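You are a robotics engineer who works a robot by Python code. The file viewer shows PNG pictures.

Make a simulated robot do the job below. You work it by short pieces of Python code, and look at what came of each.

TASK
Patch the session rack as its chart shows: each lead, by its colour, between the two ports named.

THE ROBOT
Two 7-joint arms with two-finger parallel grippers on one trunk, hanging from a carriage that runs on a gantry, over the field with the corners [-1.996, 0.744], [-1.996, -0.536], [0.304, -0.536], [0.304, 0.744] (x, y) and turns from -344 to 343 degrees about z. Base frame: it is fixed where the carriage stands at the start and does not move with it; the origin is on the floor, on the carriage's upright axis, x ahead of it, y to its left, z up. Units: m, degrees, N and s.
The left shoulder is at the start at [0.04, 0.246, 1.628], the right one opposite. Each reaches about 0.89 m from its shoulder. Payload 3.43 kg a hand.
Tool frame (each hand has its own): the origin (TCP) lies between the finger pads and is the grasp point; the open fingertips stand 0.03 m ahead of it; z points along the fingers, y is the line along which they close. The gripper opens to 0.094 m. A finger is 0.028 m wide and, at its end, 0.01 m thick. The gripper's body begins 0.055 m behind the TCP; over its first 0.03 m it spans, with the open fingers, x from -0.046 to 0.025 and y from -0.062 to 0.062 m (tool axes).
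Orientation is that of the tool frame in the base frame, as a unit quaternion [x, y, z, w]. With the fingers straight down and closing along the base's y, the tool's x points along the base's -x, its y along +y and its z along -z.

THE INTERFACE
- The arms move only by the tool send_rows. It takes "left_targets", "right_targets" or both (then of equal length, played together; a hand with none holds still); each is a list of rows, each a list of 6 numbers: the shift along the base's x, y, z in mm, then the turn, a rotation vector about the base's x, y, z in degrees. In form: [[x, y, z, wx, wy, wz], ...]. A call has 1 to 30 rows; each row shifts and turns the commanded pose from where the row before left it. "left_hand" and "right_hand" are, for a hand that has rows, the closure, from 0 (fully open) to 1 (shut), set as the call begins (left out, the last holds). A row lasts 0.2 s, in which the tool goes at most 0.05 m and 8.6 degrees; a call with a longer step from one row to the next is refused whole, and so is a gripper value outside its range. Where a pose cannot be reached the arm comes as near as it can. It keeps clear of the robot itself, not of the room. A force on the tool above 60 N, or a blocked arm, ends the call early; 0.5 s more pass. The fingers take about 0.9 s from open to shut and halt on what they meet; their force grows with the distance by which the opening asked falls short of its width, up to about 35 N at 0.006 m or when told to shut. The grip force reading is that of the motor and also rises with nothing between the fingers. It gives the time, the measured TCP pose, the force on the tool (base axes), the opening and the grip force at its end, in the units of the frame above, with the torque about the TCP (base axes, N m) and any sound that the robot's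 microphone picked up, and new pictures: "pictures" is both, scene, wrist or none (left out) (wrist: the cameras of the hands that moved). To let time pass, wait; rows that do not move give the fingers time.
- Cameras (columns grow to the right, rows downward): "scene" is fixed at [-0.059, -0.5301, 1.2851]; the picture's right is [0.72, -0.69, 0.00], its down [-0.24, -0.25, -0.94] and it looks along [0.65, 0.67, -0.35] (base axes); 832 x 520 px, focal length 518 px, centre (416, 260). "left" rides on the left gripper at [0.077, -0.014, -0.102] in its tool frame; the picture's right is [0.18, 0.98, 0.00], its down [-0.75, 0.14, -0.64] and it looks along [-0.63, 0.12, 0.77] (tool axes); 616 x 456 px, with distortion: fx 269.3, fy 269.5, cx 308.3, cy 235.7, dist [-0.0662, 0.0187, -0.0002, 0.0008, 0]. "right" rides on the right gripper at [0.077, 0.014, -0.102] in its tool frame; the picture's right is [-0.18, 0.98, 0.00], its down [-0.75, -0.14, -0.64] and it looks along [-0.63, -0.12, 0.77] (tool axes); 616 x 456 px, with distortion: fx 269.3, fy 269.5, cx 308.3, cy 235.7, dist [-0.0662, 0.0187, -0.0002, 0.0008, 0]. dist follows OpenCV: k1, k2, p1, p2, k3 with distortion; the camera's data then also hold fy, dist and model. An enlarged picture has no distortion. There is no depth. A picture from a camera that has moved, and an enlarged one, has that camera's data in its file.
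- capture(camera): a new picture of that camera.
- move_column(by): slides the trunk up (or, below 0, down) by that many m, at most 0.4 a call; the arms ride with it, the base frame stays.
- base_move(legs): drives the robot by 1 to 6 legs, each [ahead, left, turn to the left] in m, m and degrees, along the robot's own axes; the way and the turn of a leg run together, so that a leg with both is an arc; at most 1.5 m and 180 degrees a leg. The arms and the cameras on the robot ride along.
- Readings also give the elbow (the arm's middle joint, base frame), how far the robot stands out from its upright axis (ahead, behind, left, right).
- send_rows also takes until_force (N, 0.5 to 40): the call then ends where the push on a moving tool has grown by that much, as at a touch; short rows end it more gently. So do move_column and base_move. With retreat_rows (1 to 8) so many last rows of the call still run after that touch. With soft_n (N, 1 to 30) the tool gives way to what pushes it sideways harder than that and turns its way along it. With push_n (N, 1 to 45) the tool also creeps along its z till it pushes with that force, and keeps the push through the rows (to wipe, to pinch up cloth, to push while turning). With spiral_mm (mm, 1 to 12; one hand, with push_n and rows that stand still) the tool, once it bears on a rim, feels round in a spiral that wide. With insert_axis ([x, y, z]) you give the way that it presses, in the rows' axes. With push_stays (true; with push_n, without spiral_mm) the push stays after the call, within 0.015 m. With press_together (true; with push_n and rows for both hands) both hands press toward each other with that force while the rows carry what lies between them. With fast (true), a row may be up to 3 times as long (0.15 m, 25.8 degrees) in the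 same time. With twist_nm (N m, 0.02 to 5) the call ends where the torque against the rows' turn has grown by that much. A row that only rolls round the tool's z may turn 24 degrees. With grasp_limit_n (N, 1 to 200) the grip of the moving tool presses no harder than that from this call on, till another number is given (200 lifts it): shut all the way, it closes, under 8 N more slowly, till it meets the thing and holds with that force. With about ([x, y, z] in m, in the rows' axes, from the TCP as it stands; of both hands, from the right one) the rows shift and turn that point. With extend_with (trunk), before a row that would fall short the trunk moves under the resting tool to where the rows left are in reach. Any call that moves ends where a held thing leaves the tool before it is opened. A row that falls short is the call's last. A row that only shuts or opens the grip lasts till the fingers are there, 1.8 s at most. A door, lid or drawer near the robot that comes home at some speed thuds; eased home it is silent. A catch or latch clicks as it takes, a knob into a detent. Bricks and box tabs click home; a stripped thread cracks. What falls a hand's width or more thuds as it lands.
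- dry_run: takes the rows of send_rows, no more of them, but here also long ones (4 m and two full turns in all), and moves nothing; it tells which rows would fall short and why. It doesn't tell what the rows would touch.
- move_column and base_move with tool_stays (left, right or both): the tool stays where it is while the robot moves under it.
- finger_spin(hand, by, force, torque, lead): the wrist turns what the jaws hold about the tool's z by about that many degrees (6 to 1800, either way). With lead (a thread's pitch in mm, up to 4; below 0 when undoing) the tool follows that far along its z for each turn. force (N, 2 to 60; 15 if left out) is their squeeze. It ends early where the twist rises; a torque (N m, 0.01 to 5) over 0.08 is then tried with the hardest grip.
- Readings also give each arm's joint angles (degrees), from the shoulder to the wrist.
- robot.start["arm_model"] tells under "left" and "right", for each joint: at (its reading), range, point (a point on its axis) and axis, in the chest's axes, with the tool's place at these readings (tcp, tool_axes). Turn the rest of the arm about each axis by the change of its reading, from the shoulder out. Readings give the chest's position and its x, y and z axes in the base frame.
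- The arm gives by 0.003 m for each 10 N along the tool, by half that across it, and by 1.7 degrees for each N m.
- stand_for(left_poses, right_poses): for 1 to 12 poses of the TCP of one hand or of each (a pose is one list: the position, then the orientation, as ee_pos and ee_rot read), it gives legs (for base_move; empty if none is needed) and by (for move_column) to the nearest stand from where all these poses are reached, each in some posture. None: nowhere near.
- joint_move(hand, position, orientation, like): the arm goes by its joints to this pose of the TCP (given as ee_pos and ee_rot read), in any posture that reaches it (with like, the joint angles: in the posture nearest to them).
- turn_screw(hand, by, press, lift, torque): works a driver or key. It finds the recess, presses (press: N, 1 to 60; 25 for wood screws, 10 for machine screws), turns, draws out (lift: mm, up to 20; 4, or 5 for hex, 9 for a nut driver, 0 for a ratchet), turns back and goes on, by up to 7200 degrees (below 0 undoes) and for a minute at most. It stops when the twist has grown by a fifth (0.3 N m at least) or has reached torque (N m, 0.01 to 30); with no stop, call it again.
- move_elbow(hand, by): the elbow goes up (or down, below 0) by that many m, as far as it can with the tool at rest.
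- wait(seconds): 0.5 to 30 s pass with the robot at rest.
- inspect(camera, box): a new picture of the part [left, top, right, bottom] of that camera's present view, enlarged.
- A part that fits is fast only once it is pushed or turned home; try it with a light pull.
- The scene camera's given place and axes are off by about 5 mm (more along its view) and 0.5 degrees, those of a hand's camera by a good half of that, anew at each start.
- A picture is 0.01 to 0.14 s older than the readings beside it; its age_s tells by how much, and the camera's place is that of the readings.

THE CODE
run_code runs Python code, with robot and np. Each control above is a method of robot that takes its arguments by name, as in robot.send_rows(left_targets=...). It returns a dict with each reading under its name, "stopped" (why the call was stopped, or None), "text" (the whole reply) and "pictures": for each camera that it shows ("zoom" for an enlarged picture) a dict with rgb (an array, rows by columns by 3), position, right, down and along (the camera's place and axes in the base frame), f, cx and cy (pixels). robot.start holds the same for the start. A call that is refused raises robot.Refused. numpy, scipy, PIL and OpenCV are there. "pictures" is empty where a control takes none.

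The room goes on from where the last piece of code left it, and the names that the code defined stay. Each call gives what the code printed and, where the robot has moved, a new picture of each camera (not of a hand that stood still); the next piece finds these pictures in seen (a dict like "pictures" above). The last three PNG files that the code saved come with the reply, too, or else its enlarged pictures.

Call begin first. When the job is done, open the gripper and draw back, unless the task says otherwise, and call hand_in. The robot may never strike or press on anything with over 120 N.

Request:
begin()

```text
The code runs in /workdir/runs/start0.
clock: 0.0
left_ee_pos: [0.2552, 0.1946, 1.1736]
left_ee_rot: [0.0, 1.0, 0.0, -0.001]
left_contact_force: [0.3, 0.2, 0.0]
left_moment: [0.05, -0.05, -0.01]
left_gripper_width: 0.094
left_grasp_force: 0.1
left_joint angles: [-28.1, 8.3, -13.6, 131.4, 3.6, -102.3, 12.3]
left_elbow: [-0.0896, 0.2873, 1.3166]
right_ee_pos: [0.6033, -0.1498, 1.2477]
right_ee_rot: [0.0, 1.0, 0.0, 0.001]
right_contact_force: [0.2, 0.3, -0.8]
right_moment: [0.02, 0.0, 0.0]
right_gripper_width: 0.0939
right_grasp_force: 0.0
right_joint angles: [33.8, -6.1, -5.9, 72.2, -6.3, -106.5, 14.4]
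right_elbow: [0.2527, -0.2015, 1.3655]
trunk travel left (down, up): [-0.781, 0.0]
robot x, y, heading: [0.0022, -0.0009, 0.2]
stands out: [0.65, 0.163, 0.35, 0.309]
chest position: [0.0009, -0.0003, 1.6282]
chest axes: [[1.0, 0.0, 0.0], [0.0, 1.0, 0.0], [0.0, 0.0, 1.0]]
at 0 s; pictures: scene, right, left
```

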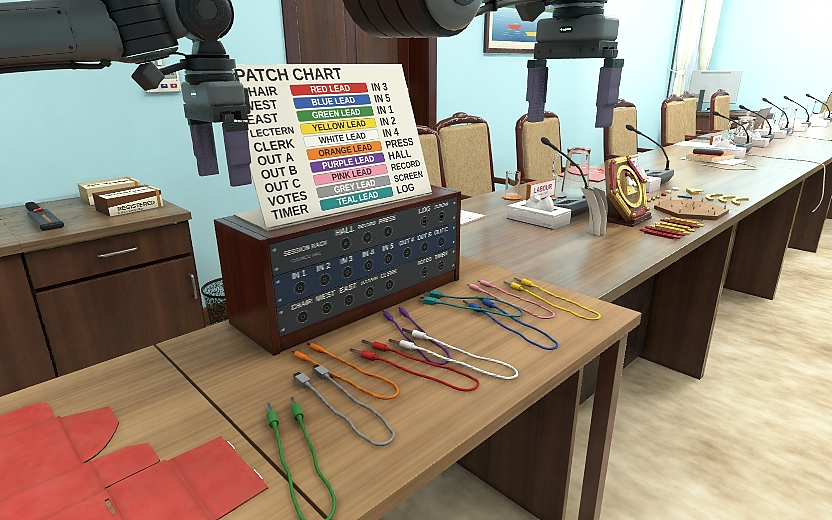

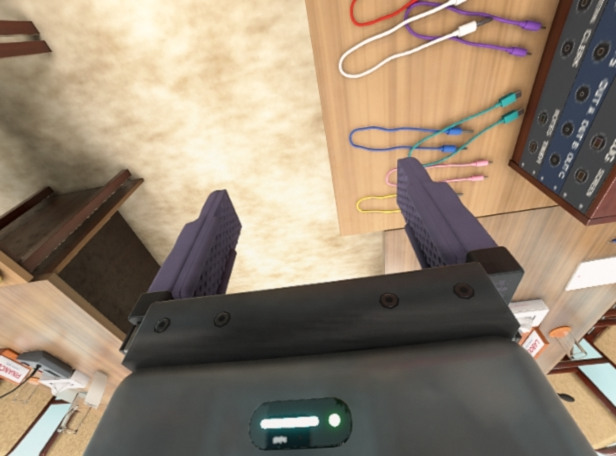

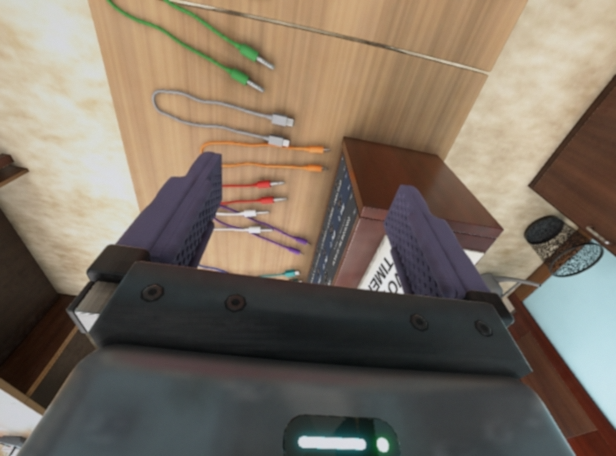

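```python
import json
print({k:(v if k not in('pictures',) else None) for k,v in robot.start.items() if k!='text'})
for k,p in robot.start['pictures'].items():
    print(k,{a:(b if a!='rgb' else b.shape) for a,b in p.items()})
r=robot.inspect(camera='scene',box=[220,50,460,230])
r=robot.inspect(camera='scene',box=[250,190,480,350])
r=robot.inspect(camera='scene',box=[250,260,620,500])
```

```text
{'stopped': None, 'clock': 0.0, 'left_ee_pos': [0.2552, 0.1946, 1.1736], 'left_ee_rot': [0.0, 1.0, 0.0, -0.001], 'left_contact_force': [0.3, 0.2, 0.0], 'left_moment': [0.05, -0.05, -0.01], 'left_gripper_width': 0.094, 'left_grasp_force': 0.1, 'left_joint angles': [-28.1, 8.3, -13.6, 131.4, 3.6, -102.3, 12.3], 'left_elbow': [-0.0896, 0.2873, 1.3166], 'right_ee_pos': [0.6033, -0.1498, 1.2477], 'right_ee_rot': [0.0, 1.0, 0.0, 0.001], 'right_contact_force': [0.2, 0.3, -0.8], 'right_moment': [0.02, 0.0, 0.0], 'right_gripper_width': 0.0939, 'right_grasp_force': 0.0, 'right_joint angles': [33.8, -6.1, -5.9, 72.2, -6.3, -106.5, 14.4], 'right_elbow': [0.2527, -0.2015, 1.3655], 'trunk travel left (down, up)': [-0.781, 0.0], 'robot x, y, heading': [0.0022, -0.0009, 0.2], 'stands out': [0.65, 0.163, 0.35, 0.309], 'chest position': [0.0009, -0.0003, 1.6282], 'chest axes': [[1.0, 0.0, 0.0], [0.0, 1.0, 0.0], [0.0, 0.0, 1.0]], 'pictures': None, 'arm_model': {'left': {'at': [-28.07, 8.31, -13.57, 131.41, 3.65, -102.26, 12.29], 'range': [[-66.0, 170.0], [-23.0, 147.0], [-147.0, 147.0], [2.0, 144.0], [-84.0, 84.0], [-115.0, 115.0], [-172.0, 172.0]], 'point': [[0.04, 0.1732, 0.0], [0.04, 0.2462, 0.0], [-0.0073, 0.2609, -0.0887], [-0.0914, 0.2879, -0.311], [0.1809, 0.2101, -0.2816], [0.2555, 0.1939, -0.265], [0.2555, 0.1939, -0.32]], 'axis': [[0.0, -1.0, 0.0], [0.8824, 0.0, -0.4706], [0.4656, -0.1445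, 0.8731], [-0.2732, -0.9619, -0.0135], [-0.2075, 0.0452, 0.9772], [-0.2129, -0.9771, 0.0], [0.0, 0.0, 1.0]], 'slides': [False, False, False, False, False, False, False], 'tcp': [0.2555, 0.1939, -0.455], 'tool_axes': [[-1.0, 0.0001, 0.0], [0.0001, 1.0, 0.0], [0.0, 0.0, -1.0]]}, 'right': {'at': [33.8, -6.14, -5.91, 72.18, -6.29, -106.52, 14.37], 'range': [[-66.0, 170.0], [-23.0, 147.0], [-147.0, 147.0], [2.0, 144.0], [-84.0, 84.0], [-115.0, 115.0], [-172.0, 172.0]], 'point': [[0.04, -0.1732, 0.0], [0.04, -0.2462, 0.0], [0.0962, -0.2353, -0.084], [0.2531, -0.2067, -0.2623], [0.5307, -0.1677, -0.2123], [0.6032, -0.1491, -0.1901], [0.6032, -0.1491, -0.2451]], 'axis': [[0.0, -1.0, 0.0], [-0.831, 0.0, -0.5563], [0.5531, 0.107, -0.8262], [0.1448, -0.989, -0.0312], [0.2755, 0.0706, -0.9587], [0.2481, -0.9687, 0.0], [0.0, 0.0, -1.0]], 'slides': [False, False, False, False, False, False, False], 'tcp': [0.6032, -0.1491, -0.3801], 'tool_axes': [[-1.0, 0.0002, 0.0], [0.0002, 1.0, 0.0], [0.0, 0.0, -1.0]]}}}
scene {'position': array([-0.059 , -0.5301,  1.2851]), 'right': array([ 0.7193, -0.6947,  0.    ]), 'down': array([-0.2435, -0.2521, -0.9366]), 'along': array([ 0.6507,  0.6736, -0.3505]), 'f': 517.7, 'cx': 416.0, 'cy': 260.0, 'age_s': 0.053, 'rgb': (520, 832, 3)}
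right {'position': array([ 0.527 , -0.1369,  1.3478]), 'right': array([1.839e-01, 9.830e-01, 1.000e-04]), 'down': array([ 0.7544, -0.1413,  0.6411]), 'along': array([ 0.6301, -0.1179, -0.7675]), 'f': 269.3, 'cx': 308.3, 'cy': 235.7, 'fy': 269.5, 'dist': array([-0.0662,  0.0187, -0.0002,  0.0008,  0.    ]), 'model': 'radial', 'age_s': 0.042, 'rgb': (456, 616, 3)}
left {'position': array([0.178 , 0.1791, 1.2772]), 'right': array([-0.1839,  0.9829, -0.0011]), 'down': array([0.7531, 0.1417, 0.6425]), 'along': array([ 0.6318,  0.1173, -0.7663]), 'f': 269.3, 'cx': 308.3, 'cy': 235.7, 'fy': 269.5, 'dist': array([-0.0662,  0.0187, -0.0002,  0.0008,  0.    ]), 'model': 'radial', 'age_s': 0.052, 'rgb': (456, 616, 3)}
at 0 s; pictures: 002_zoom.png, 003_zoom.png, 004_zoom.png
```

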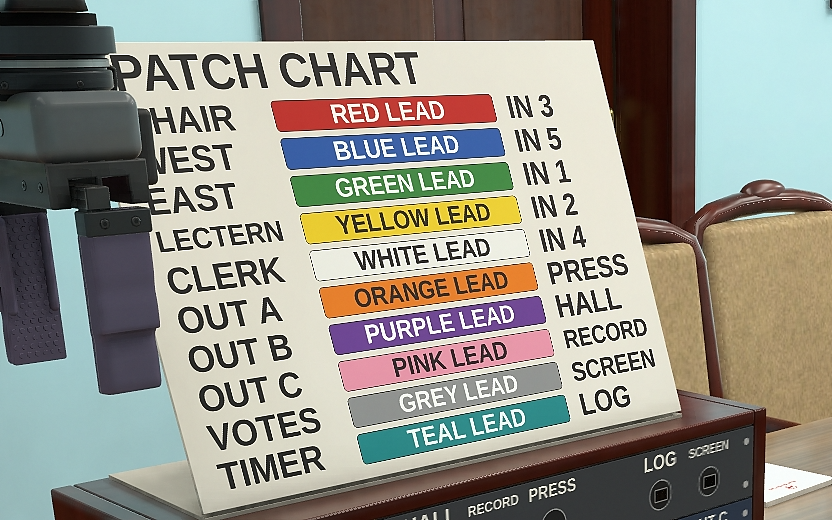

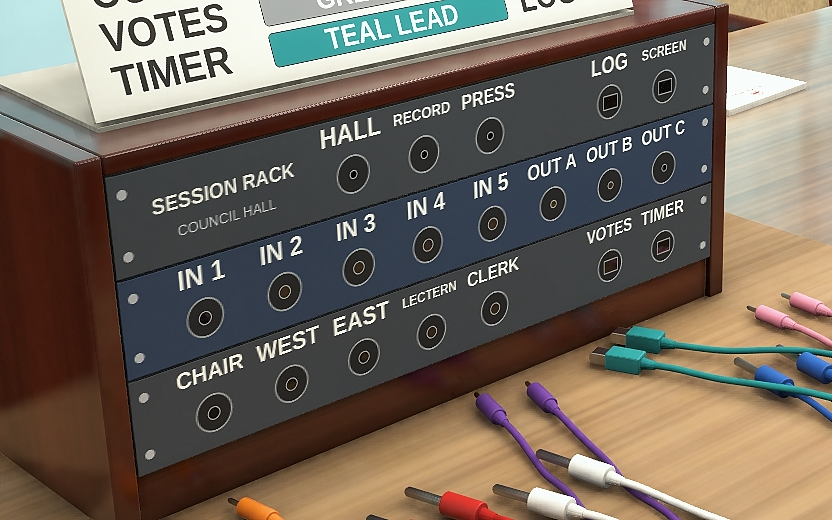

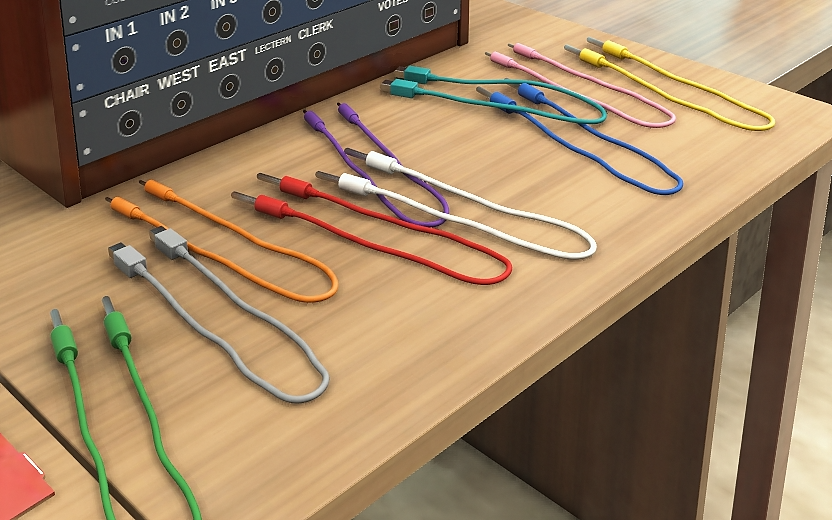

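```python
import cv2, time
from scipy.spatial.transform import Rotation as Rot
from PIL import Image
np.set_printoptions(precision=4,suppress=True,linewidth=160)
def camR(p): return np.array([p['right'],p['down'],p['along']],float)
def K(p): return np.array([[p['f'],0,p['cx']],[0,p.get('fy',p['f']),p['cy']],[0,0,1.]])
def ray(p,uv):
    d=p.get('dist',None)
    if d is not None:
        n=cv2.undistortPointsIter(np.array([[uv]],float),K(p),np.array(d,float),None,None,(3,50,1e-9))[0,0]
    else:
        n=np.array([(uv[0]-p['cx'])/p['f'],(uv[1]-p['cy'])/p.get('fy',p['f'])])
    v=camR(p).T@np.array([n[0],n[1],1.]); return np.array(p['position'],float),v/np.linalg.norm(v)
def proj(p,X):
    X=np.atleast_2d(np.array(X,float)); c=(X-p['position'])@camR(p).T
    d=p.get('dist',None)
    uv=cv2.projectPoints(c,np.zeros(3),np.zeros(3),K(p),np.array(d,float) if d is not None else np.zeros(5))[0][:,0]
    return uv if len(uv)>1 else uv[0]
def tri(*obs):
    A=np.zeros((3,3));b=np.zeros(3);rs=[]
    for p,uv in obs:
        o,d=ray(p,uv);M=np.eye(3)-np.outer(d,d);A+=M;b+=M@o;rs.append((o,M))
    X=np.linalg.solve(A,b); return X,[round(float(np.linalg.norm(M@(X-o)))*1000,1) for o,M in rs]
def onplane(p,uv,z=None,n=None,P=None):
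    o,d=ray(p,uv)
    if z is not None: n=np.array([0,0,1.]);P=np.array([0,0,z])
    return o+d*((P-o)@n)/(d@n)
S=robot.start['pictures']
print('green tip1',tri((S['scene'],(268,403)),(S['left'],(263,91))))
print('green tip2',tri((S['scene'],(292,397)),(S['left'],(273,68))))
print('rack bl',tri((S['scene'],(274,355)),(S['left'],(344,138))))
print('rack tl',tri((S['scene'],(266,240)),(S['left'],(361,208))))
print('rack br',tri((S['scene'],(459,281)),(S['right'],(510,163))))
print('table corner',tri((S['scene'],(641,313)),(S['right'],(340,235))))
print('TIMER',tri((S['scene'],(433,258)),(S['right'],(535,147))))
print('TIMER',tri((S['scene'],(441,266)),(S['right'],(535,147))))
print('yellow loop',tri((S['scene'],(599,317)),(S['right'],(358,205))))
r=robot.inspect(camera='right',box=[330,0,616,230])
r=robot.inspect(camera='left',box=[90,0,400,290])
```

```text
green tip1 (array([0.27  , 0.1276, 0.7866]), [18.3, 18.3])
green tip2 (array([0.2711, 0.127 , 0.7787]), [19.6, 19.6])
rack bl (array([0.346 , 0.2793, 0.7682]), [0.5, 0.5])
rack tl (array([0.3529, 0.2782, 0.9976]), [0.8, 0.8])
rack br (array([0.8721, 0.2787, 0.7686]), [3.0, 3.0])
table corner (array([ 1.0077, -0.1376,  0.7781]), [0.7, 0.7])
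TIMER (array([0.7917, 0.2761, 0.8481]), [11.3, 11.3])
TIMER (array([0.809 , 0.2816, 0.8257]), [1.3, 1.3])
yellow loop (array([ 0.9183, -0.0836,  0.7797]), [1.0, 1.0])
at 0 s; pictures: 005_zoom.png, 006_zoom.png
```

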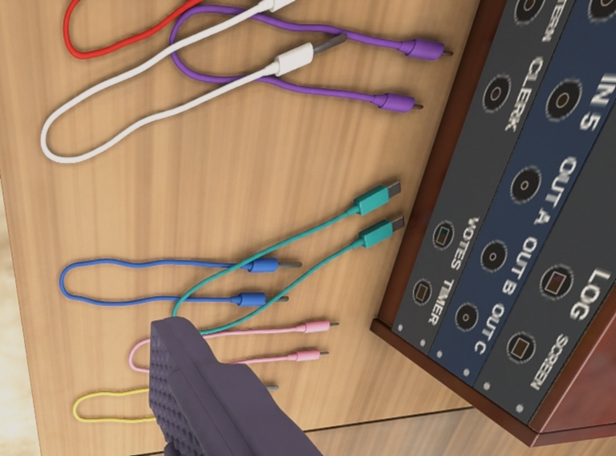

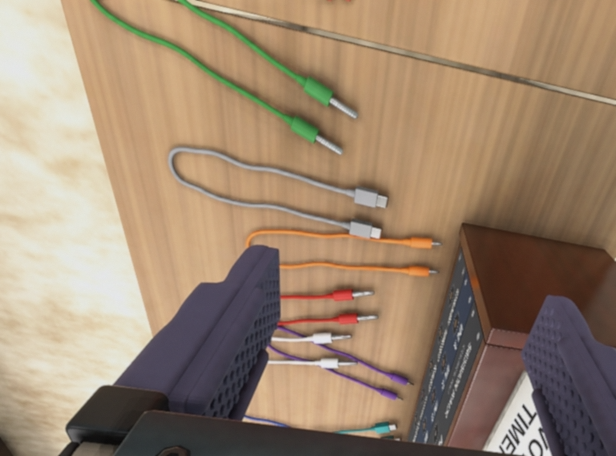

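```python
from scipy.optimize import least_squares
AM=robot.start['arm_model']
def fk(hand,q):
    m=AM[hand];T=np.eye(4);pts=[]
    for i in range(7):
        p=np.array(m['point'][i]);a=np.array(m['axis'][i]);a=a/np.linalg.norm(a)
        pts.append(T[:3,:3]@p+T[:3,3])
        R=Rot.from_rotvec(a*np.radians(q[i]-m['at'][i])).as_matrix()
        Ti=np.eye(4);Ti[:3,:3]=R;Ti[:3,3]=p-R@p;T=T@Ti
    return T[:3,:3]@np.array(m['tcp'])+T[:3,3],T[:3,:3]@np.array(m['tool_axes']).T,np.array(pts)
def Rz(d): return Rot.from_euler('z',d,degrees=True).as_matrix()
def toolR(yaw,tilt):
    # yaw: heading of plug direction (90 = +y); tilt from vertical, fingers lean toward the plug direction; camera behind
    f=np.array([np.cos(np.radians(yaw)),np.sin(np.radians(yaw)),0]);t=np.radians(tilt);up=np.array([0,0,1.])
    z=f*np.sin(t)-up*np.cos(t);x=-f*np.cos(t)-up*np.sin(t);y=np.cross(z,x)
    return np.array([x,y,z]).T
def ik(hand,P,R,chest,head,q0=None):
    m=AM[hand];lo,hi=np.array(m['range']).T;Rc=Rz(head)
    Pl=Rc.T@(np.array(P)-chest);Rl=Rc.T@R;mid=(lo+hi)/2
    def f(q):
        p,r,_=fk(hand,q)
        return np.r_[(p-Pl)*1000,Rot.from_matrix(r@Rl.T).as_rotvec()*300,((q-mid)/(hi-lo)*2)**3*1.0]
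    s=least_squares(f,np.clip(q0 if q0 is not None else m['at'],lo+1,hi-1),bounds=(lo,hi),max_nfev=60)
    return s.x,np.linalg.norm(s.fun[:6]),np.min(np.minimum(s.x-lo,hi-s.x)),fk(hand,s.x)[2]@Rc.T+chest
print(toolR(0,0))
for chest,head in [((0.3,-0.25,1.45),90),((0.3,-0.3,1.4),70),((0.3,-0.2,1.45),45),((0.3,-0.35,1.35),60)]:
    print(chest,head)
    for P in [(0.41,0.25,0.85),(0.81,0.25,0.85),(0.81,0.25,0.98),(0.28,0.08,0.8),(0.9,0.12,0.8)]:
        q,e,mg,pts=ik('right',P,toolR(90,35),np.array(chest),head)
        print(P,q.round(0),round(e,1),round(mg),pts[3])
```

```text
[[-1. -0.  0.]
 [-0.  1.  0.]
 [-0.  0. -1.]]
(0.3, -0.25, 1.45) 90
(0.41, 0.25, 0.85) [ 12.  17. -51.  78.  11. -50.  44.] 0.0 40 [ 0.6241 -0.1216  1.1308]
(0.81, 0.25, 0.85) [  5.  20.  23.  61. -34. -33.   9.] 0.0 43 [ 0.6756 -0.155   1.1402]
(0.81, 0.25, 0.98) [  4.  18.  34.  84. -55. -51.  24.] 0.0 29 [ 0.6678 -0.1628  1.1357]
(0.28, 0.08, 0.8) [  9.   8. -82.  72.  42. -52.  46.] 0.0 31 [ 0.5617 -0.1514  1.1152]
(0.9, 0.12, 0.8) [ -1.  22.  44.  48. -43. -25.  -9.] 0.0 41 [ 0.6929 -0.1915  1.1436]
(0.3, -0.3, 1.4) 70
(0.41, 0.25, 0.85) [ 33.   0. -65.  58.  -7. -48.  54.] 0.0 23 [ 0.5864 -0.1521  1.1239]
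(0.81, 0.25, 0.85) [ 38.  12.  -6.  33. -28. -32.   5.] 0.0 31 [ 0.6877 -0.1558  1.157 ]
(0.81, 0.25, 0.98) [ 33.  15.   0.  62. -46. -52.  23.] 0.0 38 [ 0.6976 -0.1831  1.1436]
(0.28, 0.08, 0.8) [ 18.  -1. -86.  69.  25. -55.  45.] 0.0 22 [ 0.5453 -0.2327  1.0794]
(0.9, 0.12, 0.8) [ 26.  18.  18.  36. -36. -32. -13.] 0.0 34 [ 0.707  -0.2273  1.1256]
(0.3, -0.2, 1.45) 45
(0.41, 0.25, 0.85) [ 29. -14. -82.  48.  -4. -38.  46.] 0.0 9 [ 0.5362 -0.1566  1.1693]
(0.81, 0.25, 0.85) [ 47. -13.  32.  10.   0. -31. -65.] 23.7 8 [ 0.6449 -0.1181  1.2411]
(0.81, 0.25, 0.98) [ 38.  -3. -10.  47. -35. -48.  -0.] 0.0 20 [ 0.6479 -0.1635  1.2023]
(0.28, 0.08, 0.8) [  2.  -6. -88.  61.  27. -38.  21.] 0.0 17 [ 0.464  -0.287   1.1171]
(0.9, 0.12, 0.8) [ 44.  -2.  54.  10.   0. -36. -89.] 23.9 8 [ 0.6866 -0.1784  1.218 ]
(0.3, -0.35, 1.35) 60
(0.41, 0.25, 0.85) [ 46. -19. -68.  34. -17. -39.  58.] 0.0 4 [ 0.5322 -0.1681  1.1434]
(0.81, 0.25, 0.85) [ 57.  -6.  25.  10.   0. -36. -45.] 24.7 8 [ 0.6613 -0.1682  1.1877]
(0.81, 0.25, 0.98) [ 54.   0.  -4.  35. -31. -52.   4.] 0.0 23 [ 0.6797 -0.185   1.1766]
(0.28, 0.08, 0.8) [ 27.  -9. -87.  65.   7. -58.  54.] 0.0 14 [ 0.5339 -0.2664  1.0564]
(0.9, 0.12, 0.8) [ 49.   2.  43.  17.  -3. -42. -65.] 0.0 15 [ 0.6961 -0.2213  1.1449]
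at 0 s; pictures: none, as the robot has not moved
```

```python
ST={'r':robot.start}
def upd(r):
    if 'right_ee_pos' in r: ST['r']=r
    return r
def pose(h='right',r=None):
    r=r or ST['r']; return np.array(r[h+'_ee_pos']),Rot.from_quat(r[h+'_ee_rot']).as_matrix()
def brief(r,h='right'):
    print(h,'pos',np.array(r[h+'_ee_pos']),'F',r[h+'_contact_force'],'M',r[h+'_moment'],'w',r[h+'_gripper_width'],'g',r[h+'_grasp_force'],'stop',r['stopped'])
def mkrows(P0,R0,P,R,step=0.03,ang=6,n=None):
    d=(np.array(P)-P0);w=Rot.from_matrix(R@R0.T).as_rotvec(degrees=True)
    n=n or max(1,int(np.ceil(np.linalg.norm(d)/step)),int(np.ceil(np.linalg.norm(w)/ang)))
    return [list(map(float,np.r_[d*1000/n,w/n]))]*n
def move(P=None,R=None,h='right',step=0.03,ang=6,grip=None,v=True,**kw):
    P0,R0=pose(h);P=P0 if P is None else np.array(P,float);R=R0 if R is None else R
    rows=mkrows(P0,R0,P,R,step,ang)
    for i in range(0,len(rows),30):
        a={h+'_targets':rows[i:i+30]}
        if grip is not None:a[h+'_hand']=grip
        r=upd(robot.send_rows(**a,**kw))
        if r['stopped']:break
    if v or r['stopped']:brief(r,h)
    return r
r=move([0.28,-0.25,1.28])
r=move([0.255,0.19,1.28],h='left')
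print(r['text'])
r=upd(robot.base_move(legs=[[0.15,-0.05,0],[0.145,-0.2,0],[0,0,90]]))
print(r['text'])
```

```text
right pos [ 0.548  -0.1678  1.2523] F [-0.5, 0.5, -0.2] M [-0.02, 0.03, 0.01] w 0.0939 g 0.1 stop None
left pos [0.2575 0.1932 1.1899] F [0.1, -0.2, -0.6] M [-0.03, -0.01, -0.01] w 0.094 g 0.0 stop None
clock: 2.2
left_ee_pos: [0.2575, 0.1932, 1.1899]
left_ee_rot: [0.0, 1.0, 0.0, -0.001]
left_contact_force: [0.1, -0.2, -0.6]
left_moment: [-0.03, -0.01, -0.01]
left_gripper_width: 0.094
left_grasp_force: 0.0
left_joint angles: [-27.2, 8.3, -13.7, 133.6, 3.6, -105.3, 12.5]
left_elbow: [-0.0854, 0.2866, 1.3152]
left hand out of reach, approached as far as the arm can: row 1 (row 1: the arm would meet the robot's body; short by 0.01 m and 0.0 degrees)
right_ee_pos: [0.5479, -0.1677, 1.2521]
right_ee_rot: [0.0, 1.0, 0.0, 0.001]
right_contact_force: [0.2, 0.1, -0.2]
right_moment: [0.01, 0.0, 0.0]
right_gripper_width: 0.0939
right_grasp_force: 0.0
right_joint angles: [26.1, -12.7, 8.7, 85.4, -38.2, -115.0, 33.1]
right_elbow: [0.2154, -0.177, 1.3474]
left joints allow a turn about the tool's z of: [0.0, -170.0]
trunk travel left (down, up): [-0.781, 0.0]
robot x, y, heading: [0.0022, -0.0009, 0.2]
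stands out: [0.602, 0.159, 0.35, 0.315]
chest position: [0.0009, -0.0003, 1.6281]
chest axes: [[1.0, 0.0, -0.0001], [0.0, 1.0, 0.0], [0.0001, 0.0, 1.0]]
clock: 8.6
left_ee_pos: [0.1212, 0.0187, 1.1897]
left_ee_rot: [-0.682, 0.731, 0.0, 0.0]
left_contact_force: [0.4, 0.0, -0.9]
left_moment: [0.01, 0.0, -0.03]
left_gripper_width: 0.094
left_grasp_force: 0.1
left_joint angles: [-27.3, 8.3, -13.7, 133.6, 3.6, -105.2, 12.5]
left_elbow: [0.0073, -0.3184, 1.3162]
right_ee_pos: [0.5017, 0.2843, 1.2536]
right_ee_rot: [-0.682, 0.731, 0.0, 0.001]
right_contact_force: [-0.2, -0.5, 0.1]
right_moment: [0.01, -0.02, 0.01]
right_gripper_width: 0.0939
right_grasp_force: 0.1
right_joint angles: [26.0, -12.7, 8.7, 85.4, -38.2, -115.1, 33.1]
right_elbow: [0.4866, -0.0521, 1.3429]
trunk travel left (down, up): [-0.781, 0.0]
robot x, y, heading: [0.2979, -0.2526, 86.1]
stands out: [0.601, 0.159, 0.35, 0.315]
chest position: [0.2965, -0.2512, 1.6281]
chest axes: [[0.07, 0.9975, 0.0], [-0.9975, 0.07, 0.0001], [0.0001, 0.0, 1.0]]
at 9 s; pictures: scene, right, left
```

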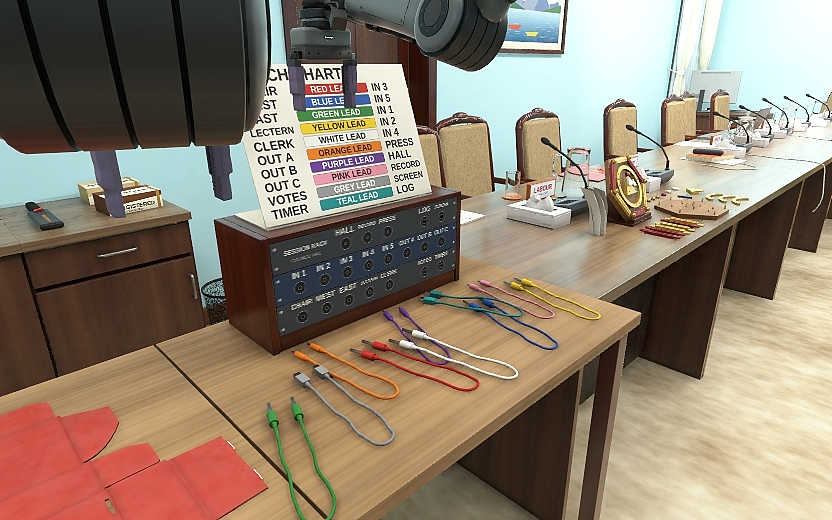

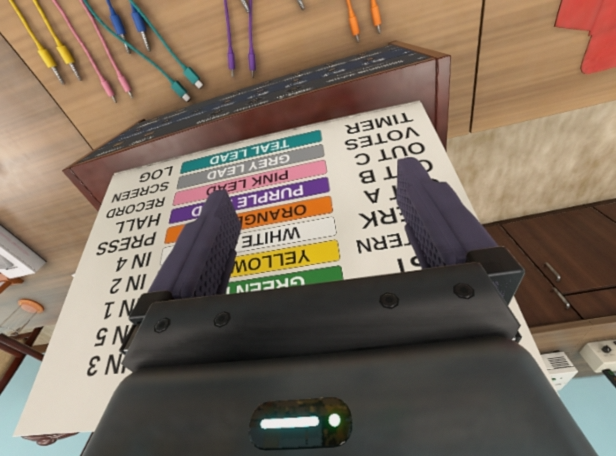

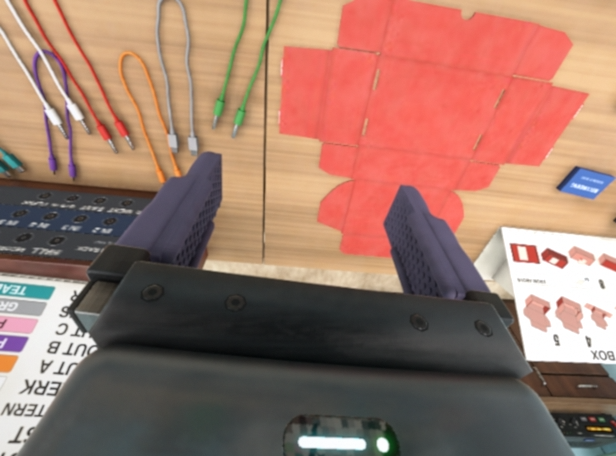

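```python
class Short(Exception):pass
def move(P=None,R=None,h='right',step=0.03,ang=6,grip=None,v=True,tol=0.006,**kw):
    P0,R0=pose(h);P=P0 if P is None else np.array(P,float);R=R0 if R is None else R
    rows=mkrows(P0,R0,P,R,step,ang)
    for i in range(0,len(rows),30):
        a={h+'_targets':rows[i:i+30]}
        if grip is not None:a[h+'_hand']=grip
        r=upd(robot.send_rows(**a,**kw))
        if r['stopped'] or 'out of reach' in r['text']:break
    if v or r['stopped']:brief(r,h)
    if 'out of reach' in r['text'] or (r['stopped'] and 'until_force' not in kw):
        print(r['text']);raise Short()
    return r
r=move([0.52,0.12,1.2],toolR(90,20))
print(r['right_joint angles'])
for P,R in [([-0.05,0.25,1.45],toolR(90,70)),([-0.1,0.35,1.55],toolR(90,90)),([0.0,0.2,1.3],toolR(90,40))]:
    P0,R0=pose('left')
    d=robot.dry_run(left_targets=mkrows(P0,R0,P,R))
    print(d['text'])
```

```text
right pos [0.5041 0.2642 1.2478] F [0.3, 0.8, 0.1] M [0.0, -0.01, 0.01] w 0.0939 g 0.1 stop None
clock: 9.2
left_ee_pos: [0.1218, 0.0204, 1.19]
left_ee_rot: [-0.681, 0.732, 0.0, 0.0]
left_contact_force: [0.1, 0.9, -0.4]
left_moment: [-0.02, -0.02, 0.01]
left_gripper_width: 0.094
left_grasp_force: 0.0
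left_joint angles: [-27.2, 8.3, -13.7, 133.6, 3.6, -105.3, 12.5]
left_elbow: [0.0021, -0.3143, 1.3167]
right_ee_pos: [0.5041, 0.2642, 1.2478]
right_ee_rot: [-0.684, 0.729, 0.014, 0.019]
right_contact_force: [0.3, 0.8, 0.1]
right_moment: [0.0, -0.01, 0.01]
right_gripper_width: 0.0939
right_grasp_force: 0.1
right_joint angles: [21.0, -13.0, 8.4, 91.9, -39.8, -114.0, 32.7]
right_elbow: [0.4842, -0.0769, 1.3276]
right hand out of reach, approached as far as the arm can: row 1 (row 1: the arm would meet the robot's body; short by 0.006 m and 1.0 degrees)
right joints allow a turn about the tool's z of: [190.0, 0.0]
trunk travel left (down, up): [-0.781, 0.0]
robot x, y, heading: [0.2979, -0.2525, 86.0]
stands out: [0.576, 0.159, 0.35, 0.315]
chest position: [0.2966, -0.2509, 1.6281]
chest axes: [[0.0709, 0.9975, 0.0004], [-0.9975, 0.0709, 0.0], [-0.0001, -0.0004, 1.0]]
Traceback (most recent call last):
  File "code5", line 15, in <module>
    r=move([0.52,0.12,1.2],toolR(90,20))
  File "code5", line 13, in move
    print(r['text']);raise Short()
                     ^^^^^^^^^^^^^
Short
at 9 s; pictures: scene, right
```

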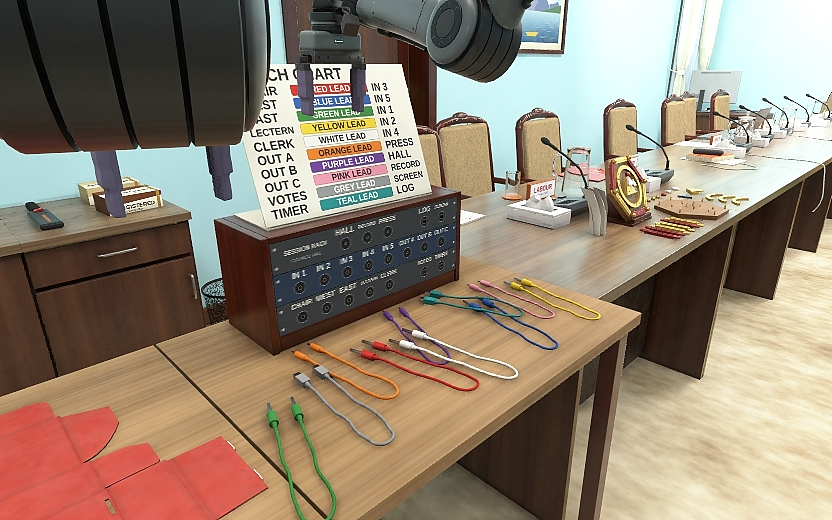

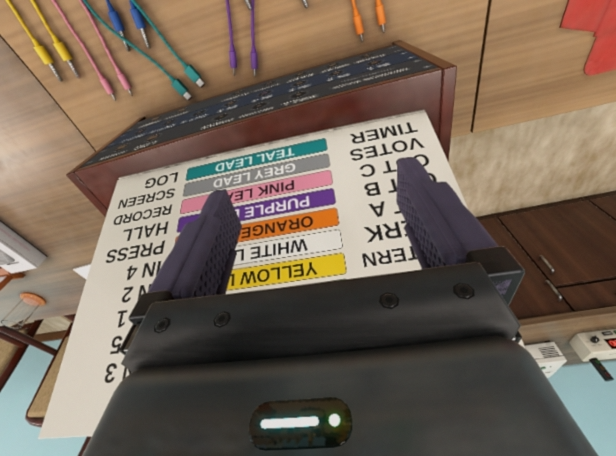

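```python
def dry(P,R,h='right'):
    P0,R0=pose(h)
    d=robot.dry_run(**{h+'_targets':mkrows(P0,R0,P,R)[:30]})
    print(h,P,'->',d['text'][-600:]);return d
dry([0.7,0.15,1.2],toolR(90,20))
dry([0.7,0.24,1.24],toolR(90,20))
for P,R in [([-0.05,0.25,1.45],toolR(90,70)),([-0.1,0.35,1.55],toolR(90,90)),([0.0,0.2,1.3],toolR(90,40))]:
    dry(P,R,'left')
```

```text
right [0.7, 0.15, 1.2] -> right hand would fall short: row 1, 2, 3, 4, 5, 6, 7, 8 (row 1: the arm would meet the robot's body; short by 0.028 m and 2.0 degrees; another posture of the arm reaches the last pose; with extend_with the robot looks for a place from which the rows are in reach)
right [0.7, 0.24, 1.24] -> right hand would fall short: row 1, 2, 3, 4, 5, 6, 7 (row 1: the arm would meet the robot's body; short by 0.026 m and 2.0 degrees; another posture of the arm reaches the last pose; with extend_with the robot looks for a place from which the rows are in reach)
left [-0.05, 0.25, 1.45] -> left hand would fall short: row 7, 8, 9 (row 7: joint 4, 5 at its end (1 is at the shoulder); short by 0.019 m and 4.0 degrees; another posture of the arm reaches the last pose; with extend_with the robot looks for a place from which the rows are in reach)
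left [-0.1, 0.35, 1.55] -> left hand would fall short: row 13, 14, 15, 16, 17, 18 (row 13: the arm would meet the robot's body; short by 0.027 m and 4.0 degrees; another posture of the arm reaches the last pose; with extend_with the robot looks for a place from which the rows are in reach)
left [0.0, 0.2, 1.3] -> left hand would fall short: row 8 (row 8: the arm would meet the robot's body; short by 0.013 m and 2.0 degrees; another posture of the arm reaches the last pose; with extend_with the robot looks for a place from which the rows are in reach)
at 9 s; pictures: scene
```

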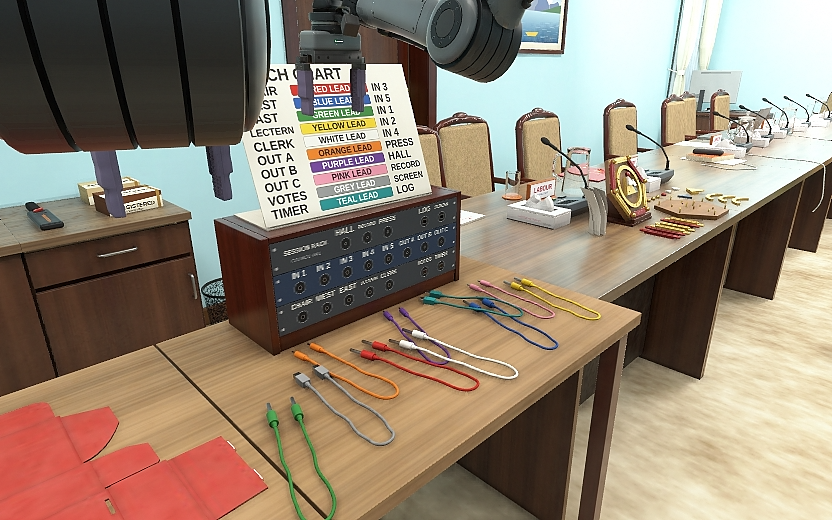

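```python
r=upd(robot.move_elbow(hand='right',by=0.05));print(r['text'])
dry([0.6,0.12,1.2],toolR(90,20))
```

```text
clock: 9.6
left_ee_pos: [0.1217, 0.0199, 1.1899]
left_ee_rot: [-0.681, 0.732, 0.0, 0.0]
left_contact_force: [0.1, 0.0, -0.6]
left_moment: [0.0, -0.01, -0.01]
left_gripper_width: 0.094
left_grasp_force: 0.0
left_joint angles: [-27.2, 8.3, -13.7, 133.6, 3.6, -105.3, 12.5]
left_elbow: [0.0021, -0.3143, 1.3167]
right_ee_pos: [0.5041, 0.2639, 1.2476]
right_ee_rot: [-0.684, 0.729, 0.013, 0.017]
right_contact_force: [0.5, 1.1, 1.0]
right_moment: [-0.04, -0.01, 0.0]
right_gripper_width: 0.0939
right_grasp_force: 0.0
right_joint angles: [21.1, -13.0, 8.4, 91.8, -39.7, -114.0, 32.7]
right_elbow: [0.4842, -0.0769, 1.3276]
right hand out of reach, approached as far as the arm can: row 1
trunk travel left (down, up): [-0.781, 0.0]
robot x, y, heading: [0.2979, -0.2526, 86.0]
stands out: [0.576, 0.159, 0.35, 0.315]
chest position: [0.2965, -0.2512, 1.6281]
chest axes: [[0.0708, 0.9975, 0.0], [-0.9975, 0.0708, 0.0], [0.0, 0.0, 1.0]]
right [0.6, 0.12, 1.2] -> right hand would fall short: row 1, 2, 3, 4, 5, 6 (row 1: the arm would meet the robot's body; short by 0.03 m and 3.0 degrees; another posture of the arm reaches the last pose; with extend_with the robot looks for a place from which the rows are in reach)
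at 10 s; pictures: scene
```

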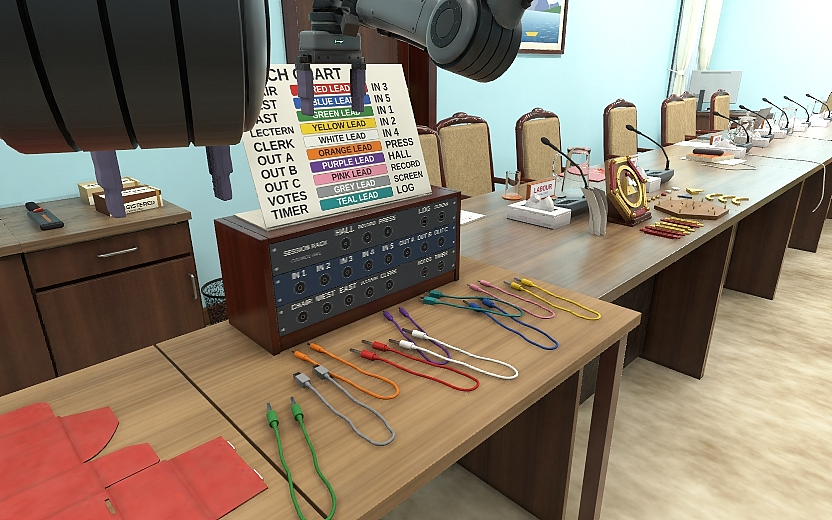

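```python
r=upd(robot.base_move(legs=[[0,0,-45]]));brief(r);brief(r,'left');print(r['robot x, y, heading'])
def chest(r=None):
    r=r or ST['r'];return np.array(r['chest position']),np.array(r['chest axes']).T
def jmove_q(h,q):
    c,Rc=chest();p,R,pts=fk(h,q);P=Rc@p+c;RR=Rc@R
    print('target',P,'elbow',Rc@pts[3]+c)
    return P,RR
for q in ([50,35,-10,60,0,-50,0],[60,40,0,50,0,-40,0]):
    p,R,pts=fk('left',q);print(p,pts[3],R[:,2])
for q in ([5,25,-5,85,0,-70,0],[0,25,-15,90,0,-65,10]):
    p,R,pts=fk('right',q);print(p,pts[3],R[:,2],R[:,0]);jmove_q('right',q)
```

```text
right pos [ 0.804  -0.025   1.2465] F [-0.4, 0.8, 0.6] M [0.01, 0.0, -0.03] w 0.0939 g 0.1 stop None
left pos [0.3584 0.0642 1.1901] F [0.0, -0.3, -0.1] M [0.01, -0.03, -0.04] w 0.094 g 0.0 stop None
[0.2943, -0.2474, 42.0]
[ 0.7566  0.6155 -0.1368] [ 0.2747  0.436  -0.1568] [ 0.7411  0.5401 -0.3988]
[ 0.7192  0.7488 -0.0217] [ 0.2804  0.4639 -0.1027] [ 0.7402  0.633  -0.2269]
[ 0.5218 -0.4588 -0.5062] [ 0.098  -0.3869 -0.3043] [ 0.334  -0.3877 -0.8592] [-0.9413 -0.1856 -0.2821]
target [ 0.9913 -0.2446  1.1218] elbow [ 0.6276 -0.4739  1.3237]
[ 0.4966 -0.3645 -0.5432] [ 0.0703 -0.382  -0.3105] [ 0.4082 -0.2838 -0.8677] [-0.9071 -0.2332 -0.3505]
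target [ 0.9096 -0.1912  1.0848] elbow [ 0.6037 -0.4887  1.3175]
at 12 s; pictures: scene, right, left
```

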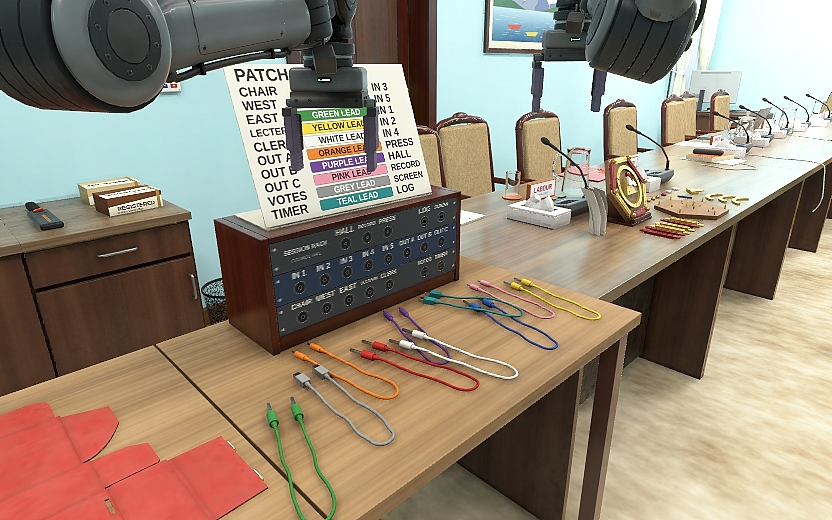

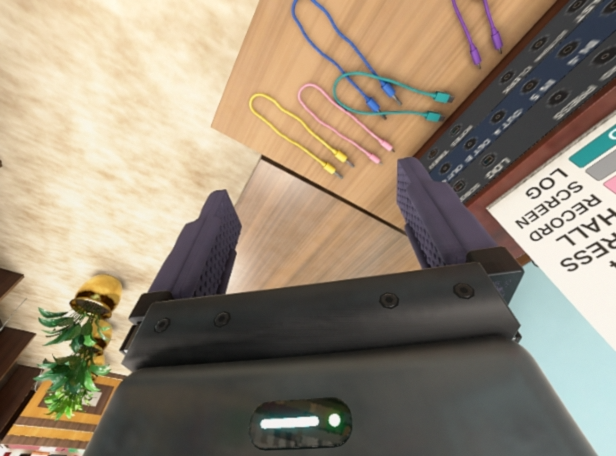

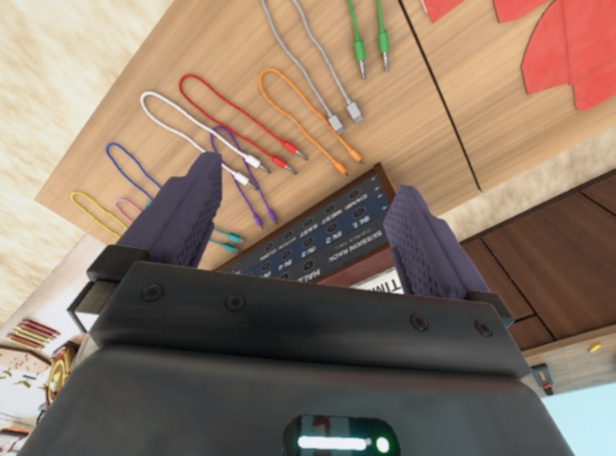

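```python
c,Rc=chest();hd=ST['r']['robot x, y, heading'][2]
P=c+Rc@np.array([0.38,-0.32,-0.54]);R=toolR(hd,12)
q,e,mg,pts=ik('right',P,R,c,hd,q0=[0,25,-15,90,0,-65,10]);print(P,q,e,mg)
r=upd(robot.joint_move(hand='right',position=list(P),orientation=list(Rot.from_matrix(R).as_quat()),like=list(q)))
brief(r);print(r['right_joint angles'],r['stands out'])
if np.linalg.norm(pose()[0]-P)<0.01:
    r=upd(robot.base_move(legs=[[0,0,48]]));brief(r);brief(r,'left');print(r['robot x, y, heading'])
dry([0.0,0.15,1.25],toolR(100,25),'left')
dry([-0.1,0.25,1.25],toolR(110,40),'left')
```

```text
[ 0.7931 -0.2359  1.0881] [-10.8418   3.5687  18.705  102.9089 -52.9432 -77.0549  36.1388] 0.005208051241363116 26.5687385342176
right pos [ 0.7927 -0.2357  1.0874] F [0.2, 1.0, -0.5] M [-0.02, 0.03, -0.01] w 0.0939 g 0.1 stop None
[-11.1, 3.4, 18.7, 103.0, -51.9, -76.8, 34.9] [0.411, 0.159, 0.35, 0.422]
right pos [0.6273 0.1205 1.0891] F [0.0, -0.2, 0.6] M [0.01, -0.02, -0.01] w 0.0939 g 0.2 stop None
left pos [0.1099 0.0108 1.1891] F [0.1, 0.4, 0.2] M [0.0, -0.05, -0.02] w 0.094 g 0.1 stop None
[0.3004, -0.2512, 88.5]
left [0.0, 0.15, 1.25] -> every row is in reach
left [-0.1, 0.25, 1.25] -> every row is in reach
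at 16 s; pictures: scene, right, left
```

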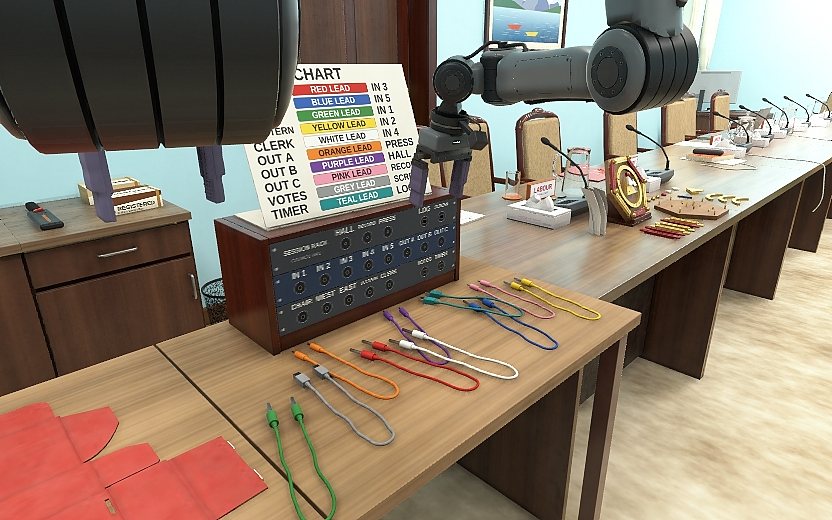

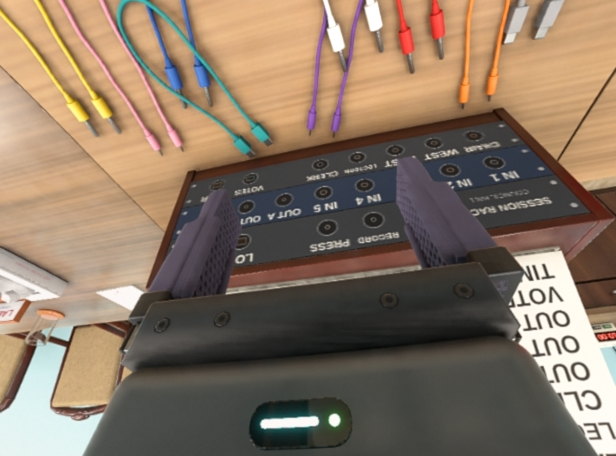

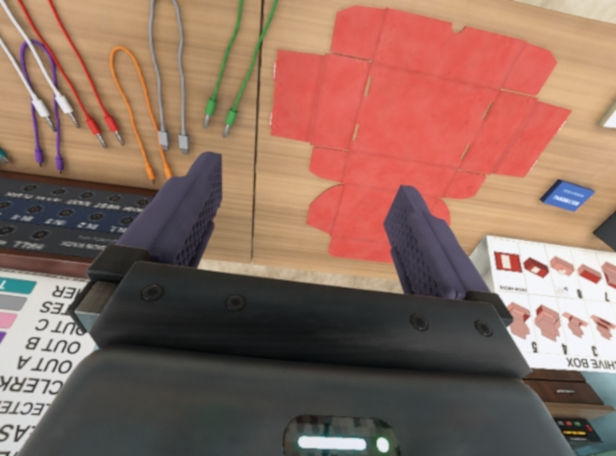

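```python
r=move([-0.1,0.25,1.25],toolR(110,40),h='left')
d=dry([-0.08,0.45,1.42],toolR(105,65),'left')
if 'every row' in d['text']:
    r=move([-0.08,0.45,1.42],toolR(105,65),h='left')
    print(r['left_elbow'],r['left_joint angles'])
    r=upd(robot.move_column(by=-0.15))
    print(r['text'])
```

```text
left pos [-0.099   0.252   1.2512] F [0.3, 0.0, -0.3] M [0.0, 0.02, 0.01] w 0.094 g 0.0 stop None
left [-0.08, 0.45, 1.42] -> every row is in reach
left pos [-0.0841  0.4473  1.4197] F [0.3, -0.3, -0.1] M [-0.03, 0.03, -0.03] w 0.094 g 0.0 stop None
[0.0139, -0.0374, 1.3354] [24.0, 7.0, 7.4, 97.2, 9.5, -56.9, -1.9]
clock: 24.2
left_ee_pos: [-0.0828, 0.447, 1.2698]
left_ee_rot: [0.67, -0.511, -0.429, -0.326]
left_contact_force: [0.2, 0.4, 0.0]
left_moment: [-0.02, 0.01, -0.02]
left_gripper_width: 0.094
left_grasp_force: 0.1
left_joint angles: [23.9, 6.9, 7.4, 97.3, 9.5, -56.8, -2.0]
left_elbow: [0.0114, -0.0371, 1.1813]
right_ee_pos: [0.6275, 0.1208, 0.9394]
right_ee_rot: [-0.695, 0.712, 0.075, 0.075]
right_contact_force: [0.5, 0.1, -1.0]
right_moment: [0.02, 0.01, 0.0]
right_gripper_width: 0.0939
right_grasp_force: 0.0
right_joint angles: [-11.0, 3.3, 18.7, 103.0, -51.8, -76.9, 34.8]
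right_elbow: [0.5716, -0.2519, 1.1435]
trunk travel left (down, up): [-0.632, 0.149]
robot x, y, heading: [0.3004, -0.2511, 88.5]
stands out: [0.735, 0.094, 0.463, 0.421]
chest position: [0.2967, -0.2506, 1.4793]
chest axes: [[0.0263, 0.9997, 0.0], [-0.9997, 0.0263, -0.0002], [-0.0002, 0.0, 1.0]]
at 24 s; pictures: scene, right, left
```

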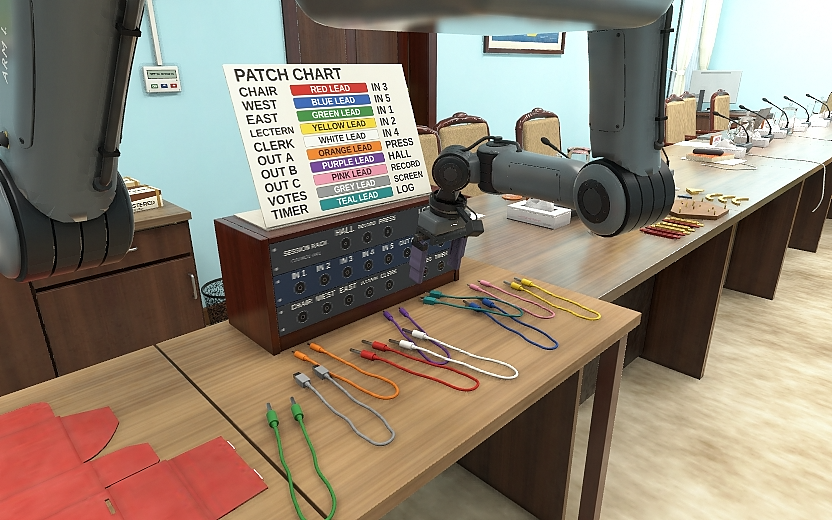

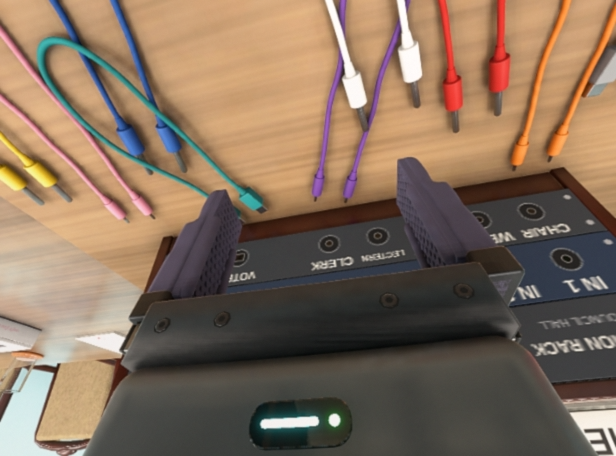

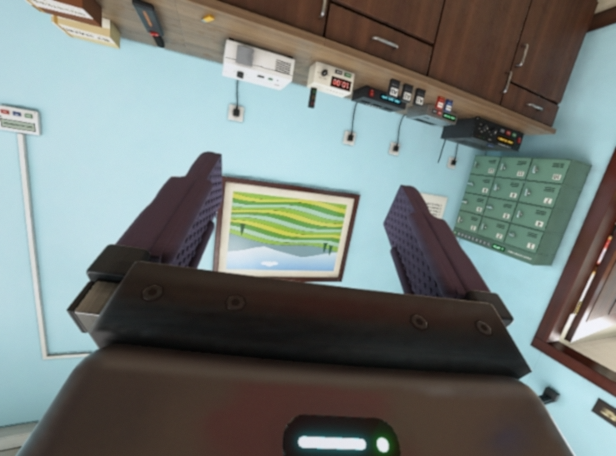

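```python
def cap(c='right'):
    r=upd(robot.capture(camera=c));p=dict(r['pictures'][c]);p['tp']=pose('right' if c!='left' else 'left');return p
def zoom(box,c='right'):
    r=upd(robot.inspect(camera=c,box=[int(round(b)) for b in box]));p=dict(r['pictures']['zoom']);p['tp']=pose('right' if c!='left' else 'left');p['cam']=c;return p
def rect(p,O,U,V,W,H,s):
    # pixel (i,j) -> O+U*i*s+V*j*s
    ii,jj=np.meshgrid(np.arange(W),np.arange(H))
    X=np.array(O)+ii[...,None]*s*np.array(U)+jj[...,None]*s*np.array(V)
    c=(X-p['position'])@camR(p).T;z=np.maximum(c[...,2],1e-4);x=c[...,0]/z;y=c[...,1]/z
    d=p.get('dist',None);bad=c[...,2]<0.01
    if d is not None:
        r2=x*x+y*y;bad|=r2>3;k=1+d[0]*r2+d[1]*r2*r2
        x,y=x*k+2*d[2]*x*y+d[3]*(r2+2*x*x),y*k+d[2]*(r2+2*y*y)+2*d[3]*x*y
    u=(x*p['f']+p['cx']).astype(np.float32);v=(y*p.get('fy',p['f'])+p['cy']).astype(np.float32);u[bad]=-10
    return cv2.remap(np.ascontiguousarray(p['rgb']),u,v,cv2.INTER_CUBIC)
def save(im,n='a.png'): Image.fromarray(im).save(n)
CAL=[]
for P,R in [([0.62,0.05,0.95],toolR(90,35)),([0.5,0.12,0.93],toolR(90,35))]:
    move(P,R);p=cap();CAL.append(p)
z=zoom([150,40,460,270]);print({k:v for k,v in z.items() if k!='rgb'},z['rgb'].shape)
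save(np.vstack([rect(p,[0.33,0.28,1.01],[1,0,0],[0,0,-1],1120,500,0.0005) for p in CAL]))
save(z['rgb'],'b.png')
```

```text
right pos [0.6187 0.0513 0.9502] F [0.8, 0.1, 0.4] M [0.01, 0.02, 0.02] w 0.0939 g 0.1 stop None
right pos [0.501  0.1205 0.9295] F [0.1, 0.2, -0.2] M [0.01, -0.01, -0.03] w 0.0939 g 0.0 stop None
{'position': array([ 0.4882, -0.0028,  0.9676]), 'right': array([-0.9838,  0.1482,  0.1005]), 'down': array([0.1358, 0.2515, 0.9583]), 'along': array([ 0.1167,  0.9564, -0.2675]), 'f': 510.6, 'cx': 315.4, 'cy': 388.8, 'age_s': 0.032, 'tp': (array([0.501 , 0.1205, 0.9295]), array([[ 0.004 , -1.    ,  0.0032],
       [-0.8192, -0.0014,  0.5736],
       [-0.5735, -0.0049, -0.8192]])), 'cam': 'right'} (456, 616, 3)
at 27 s; pictures: scene, right, a.png, b.png
```

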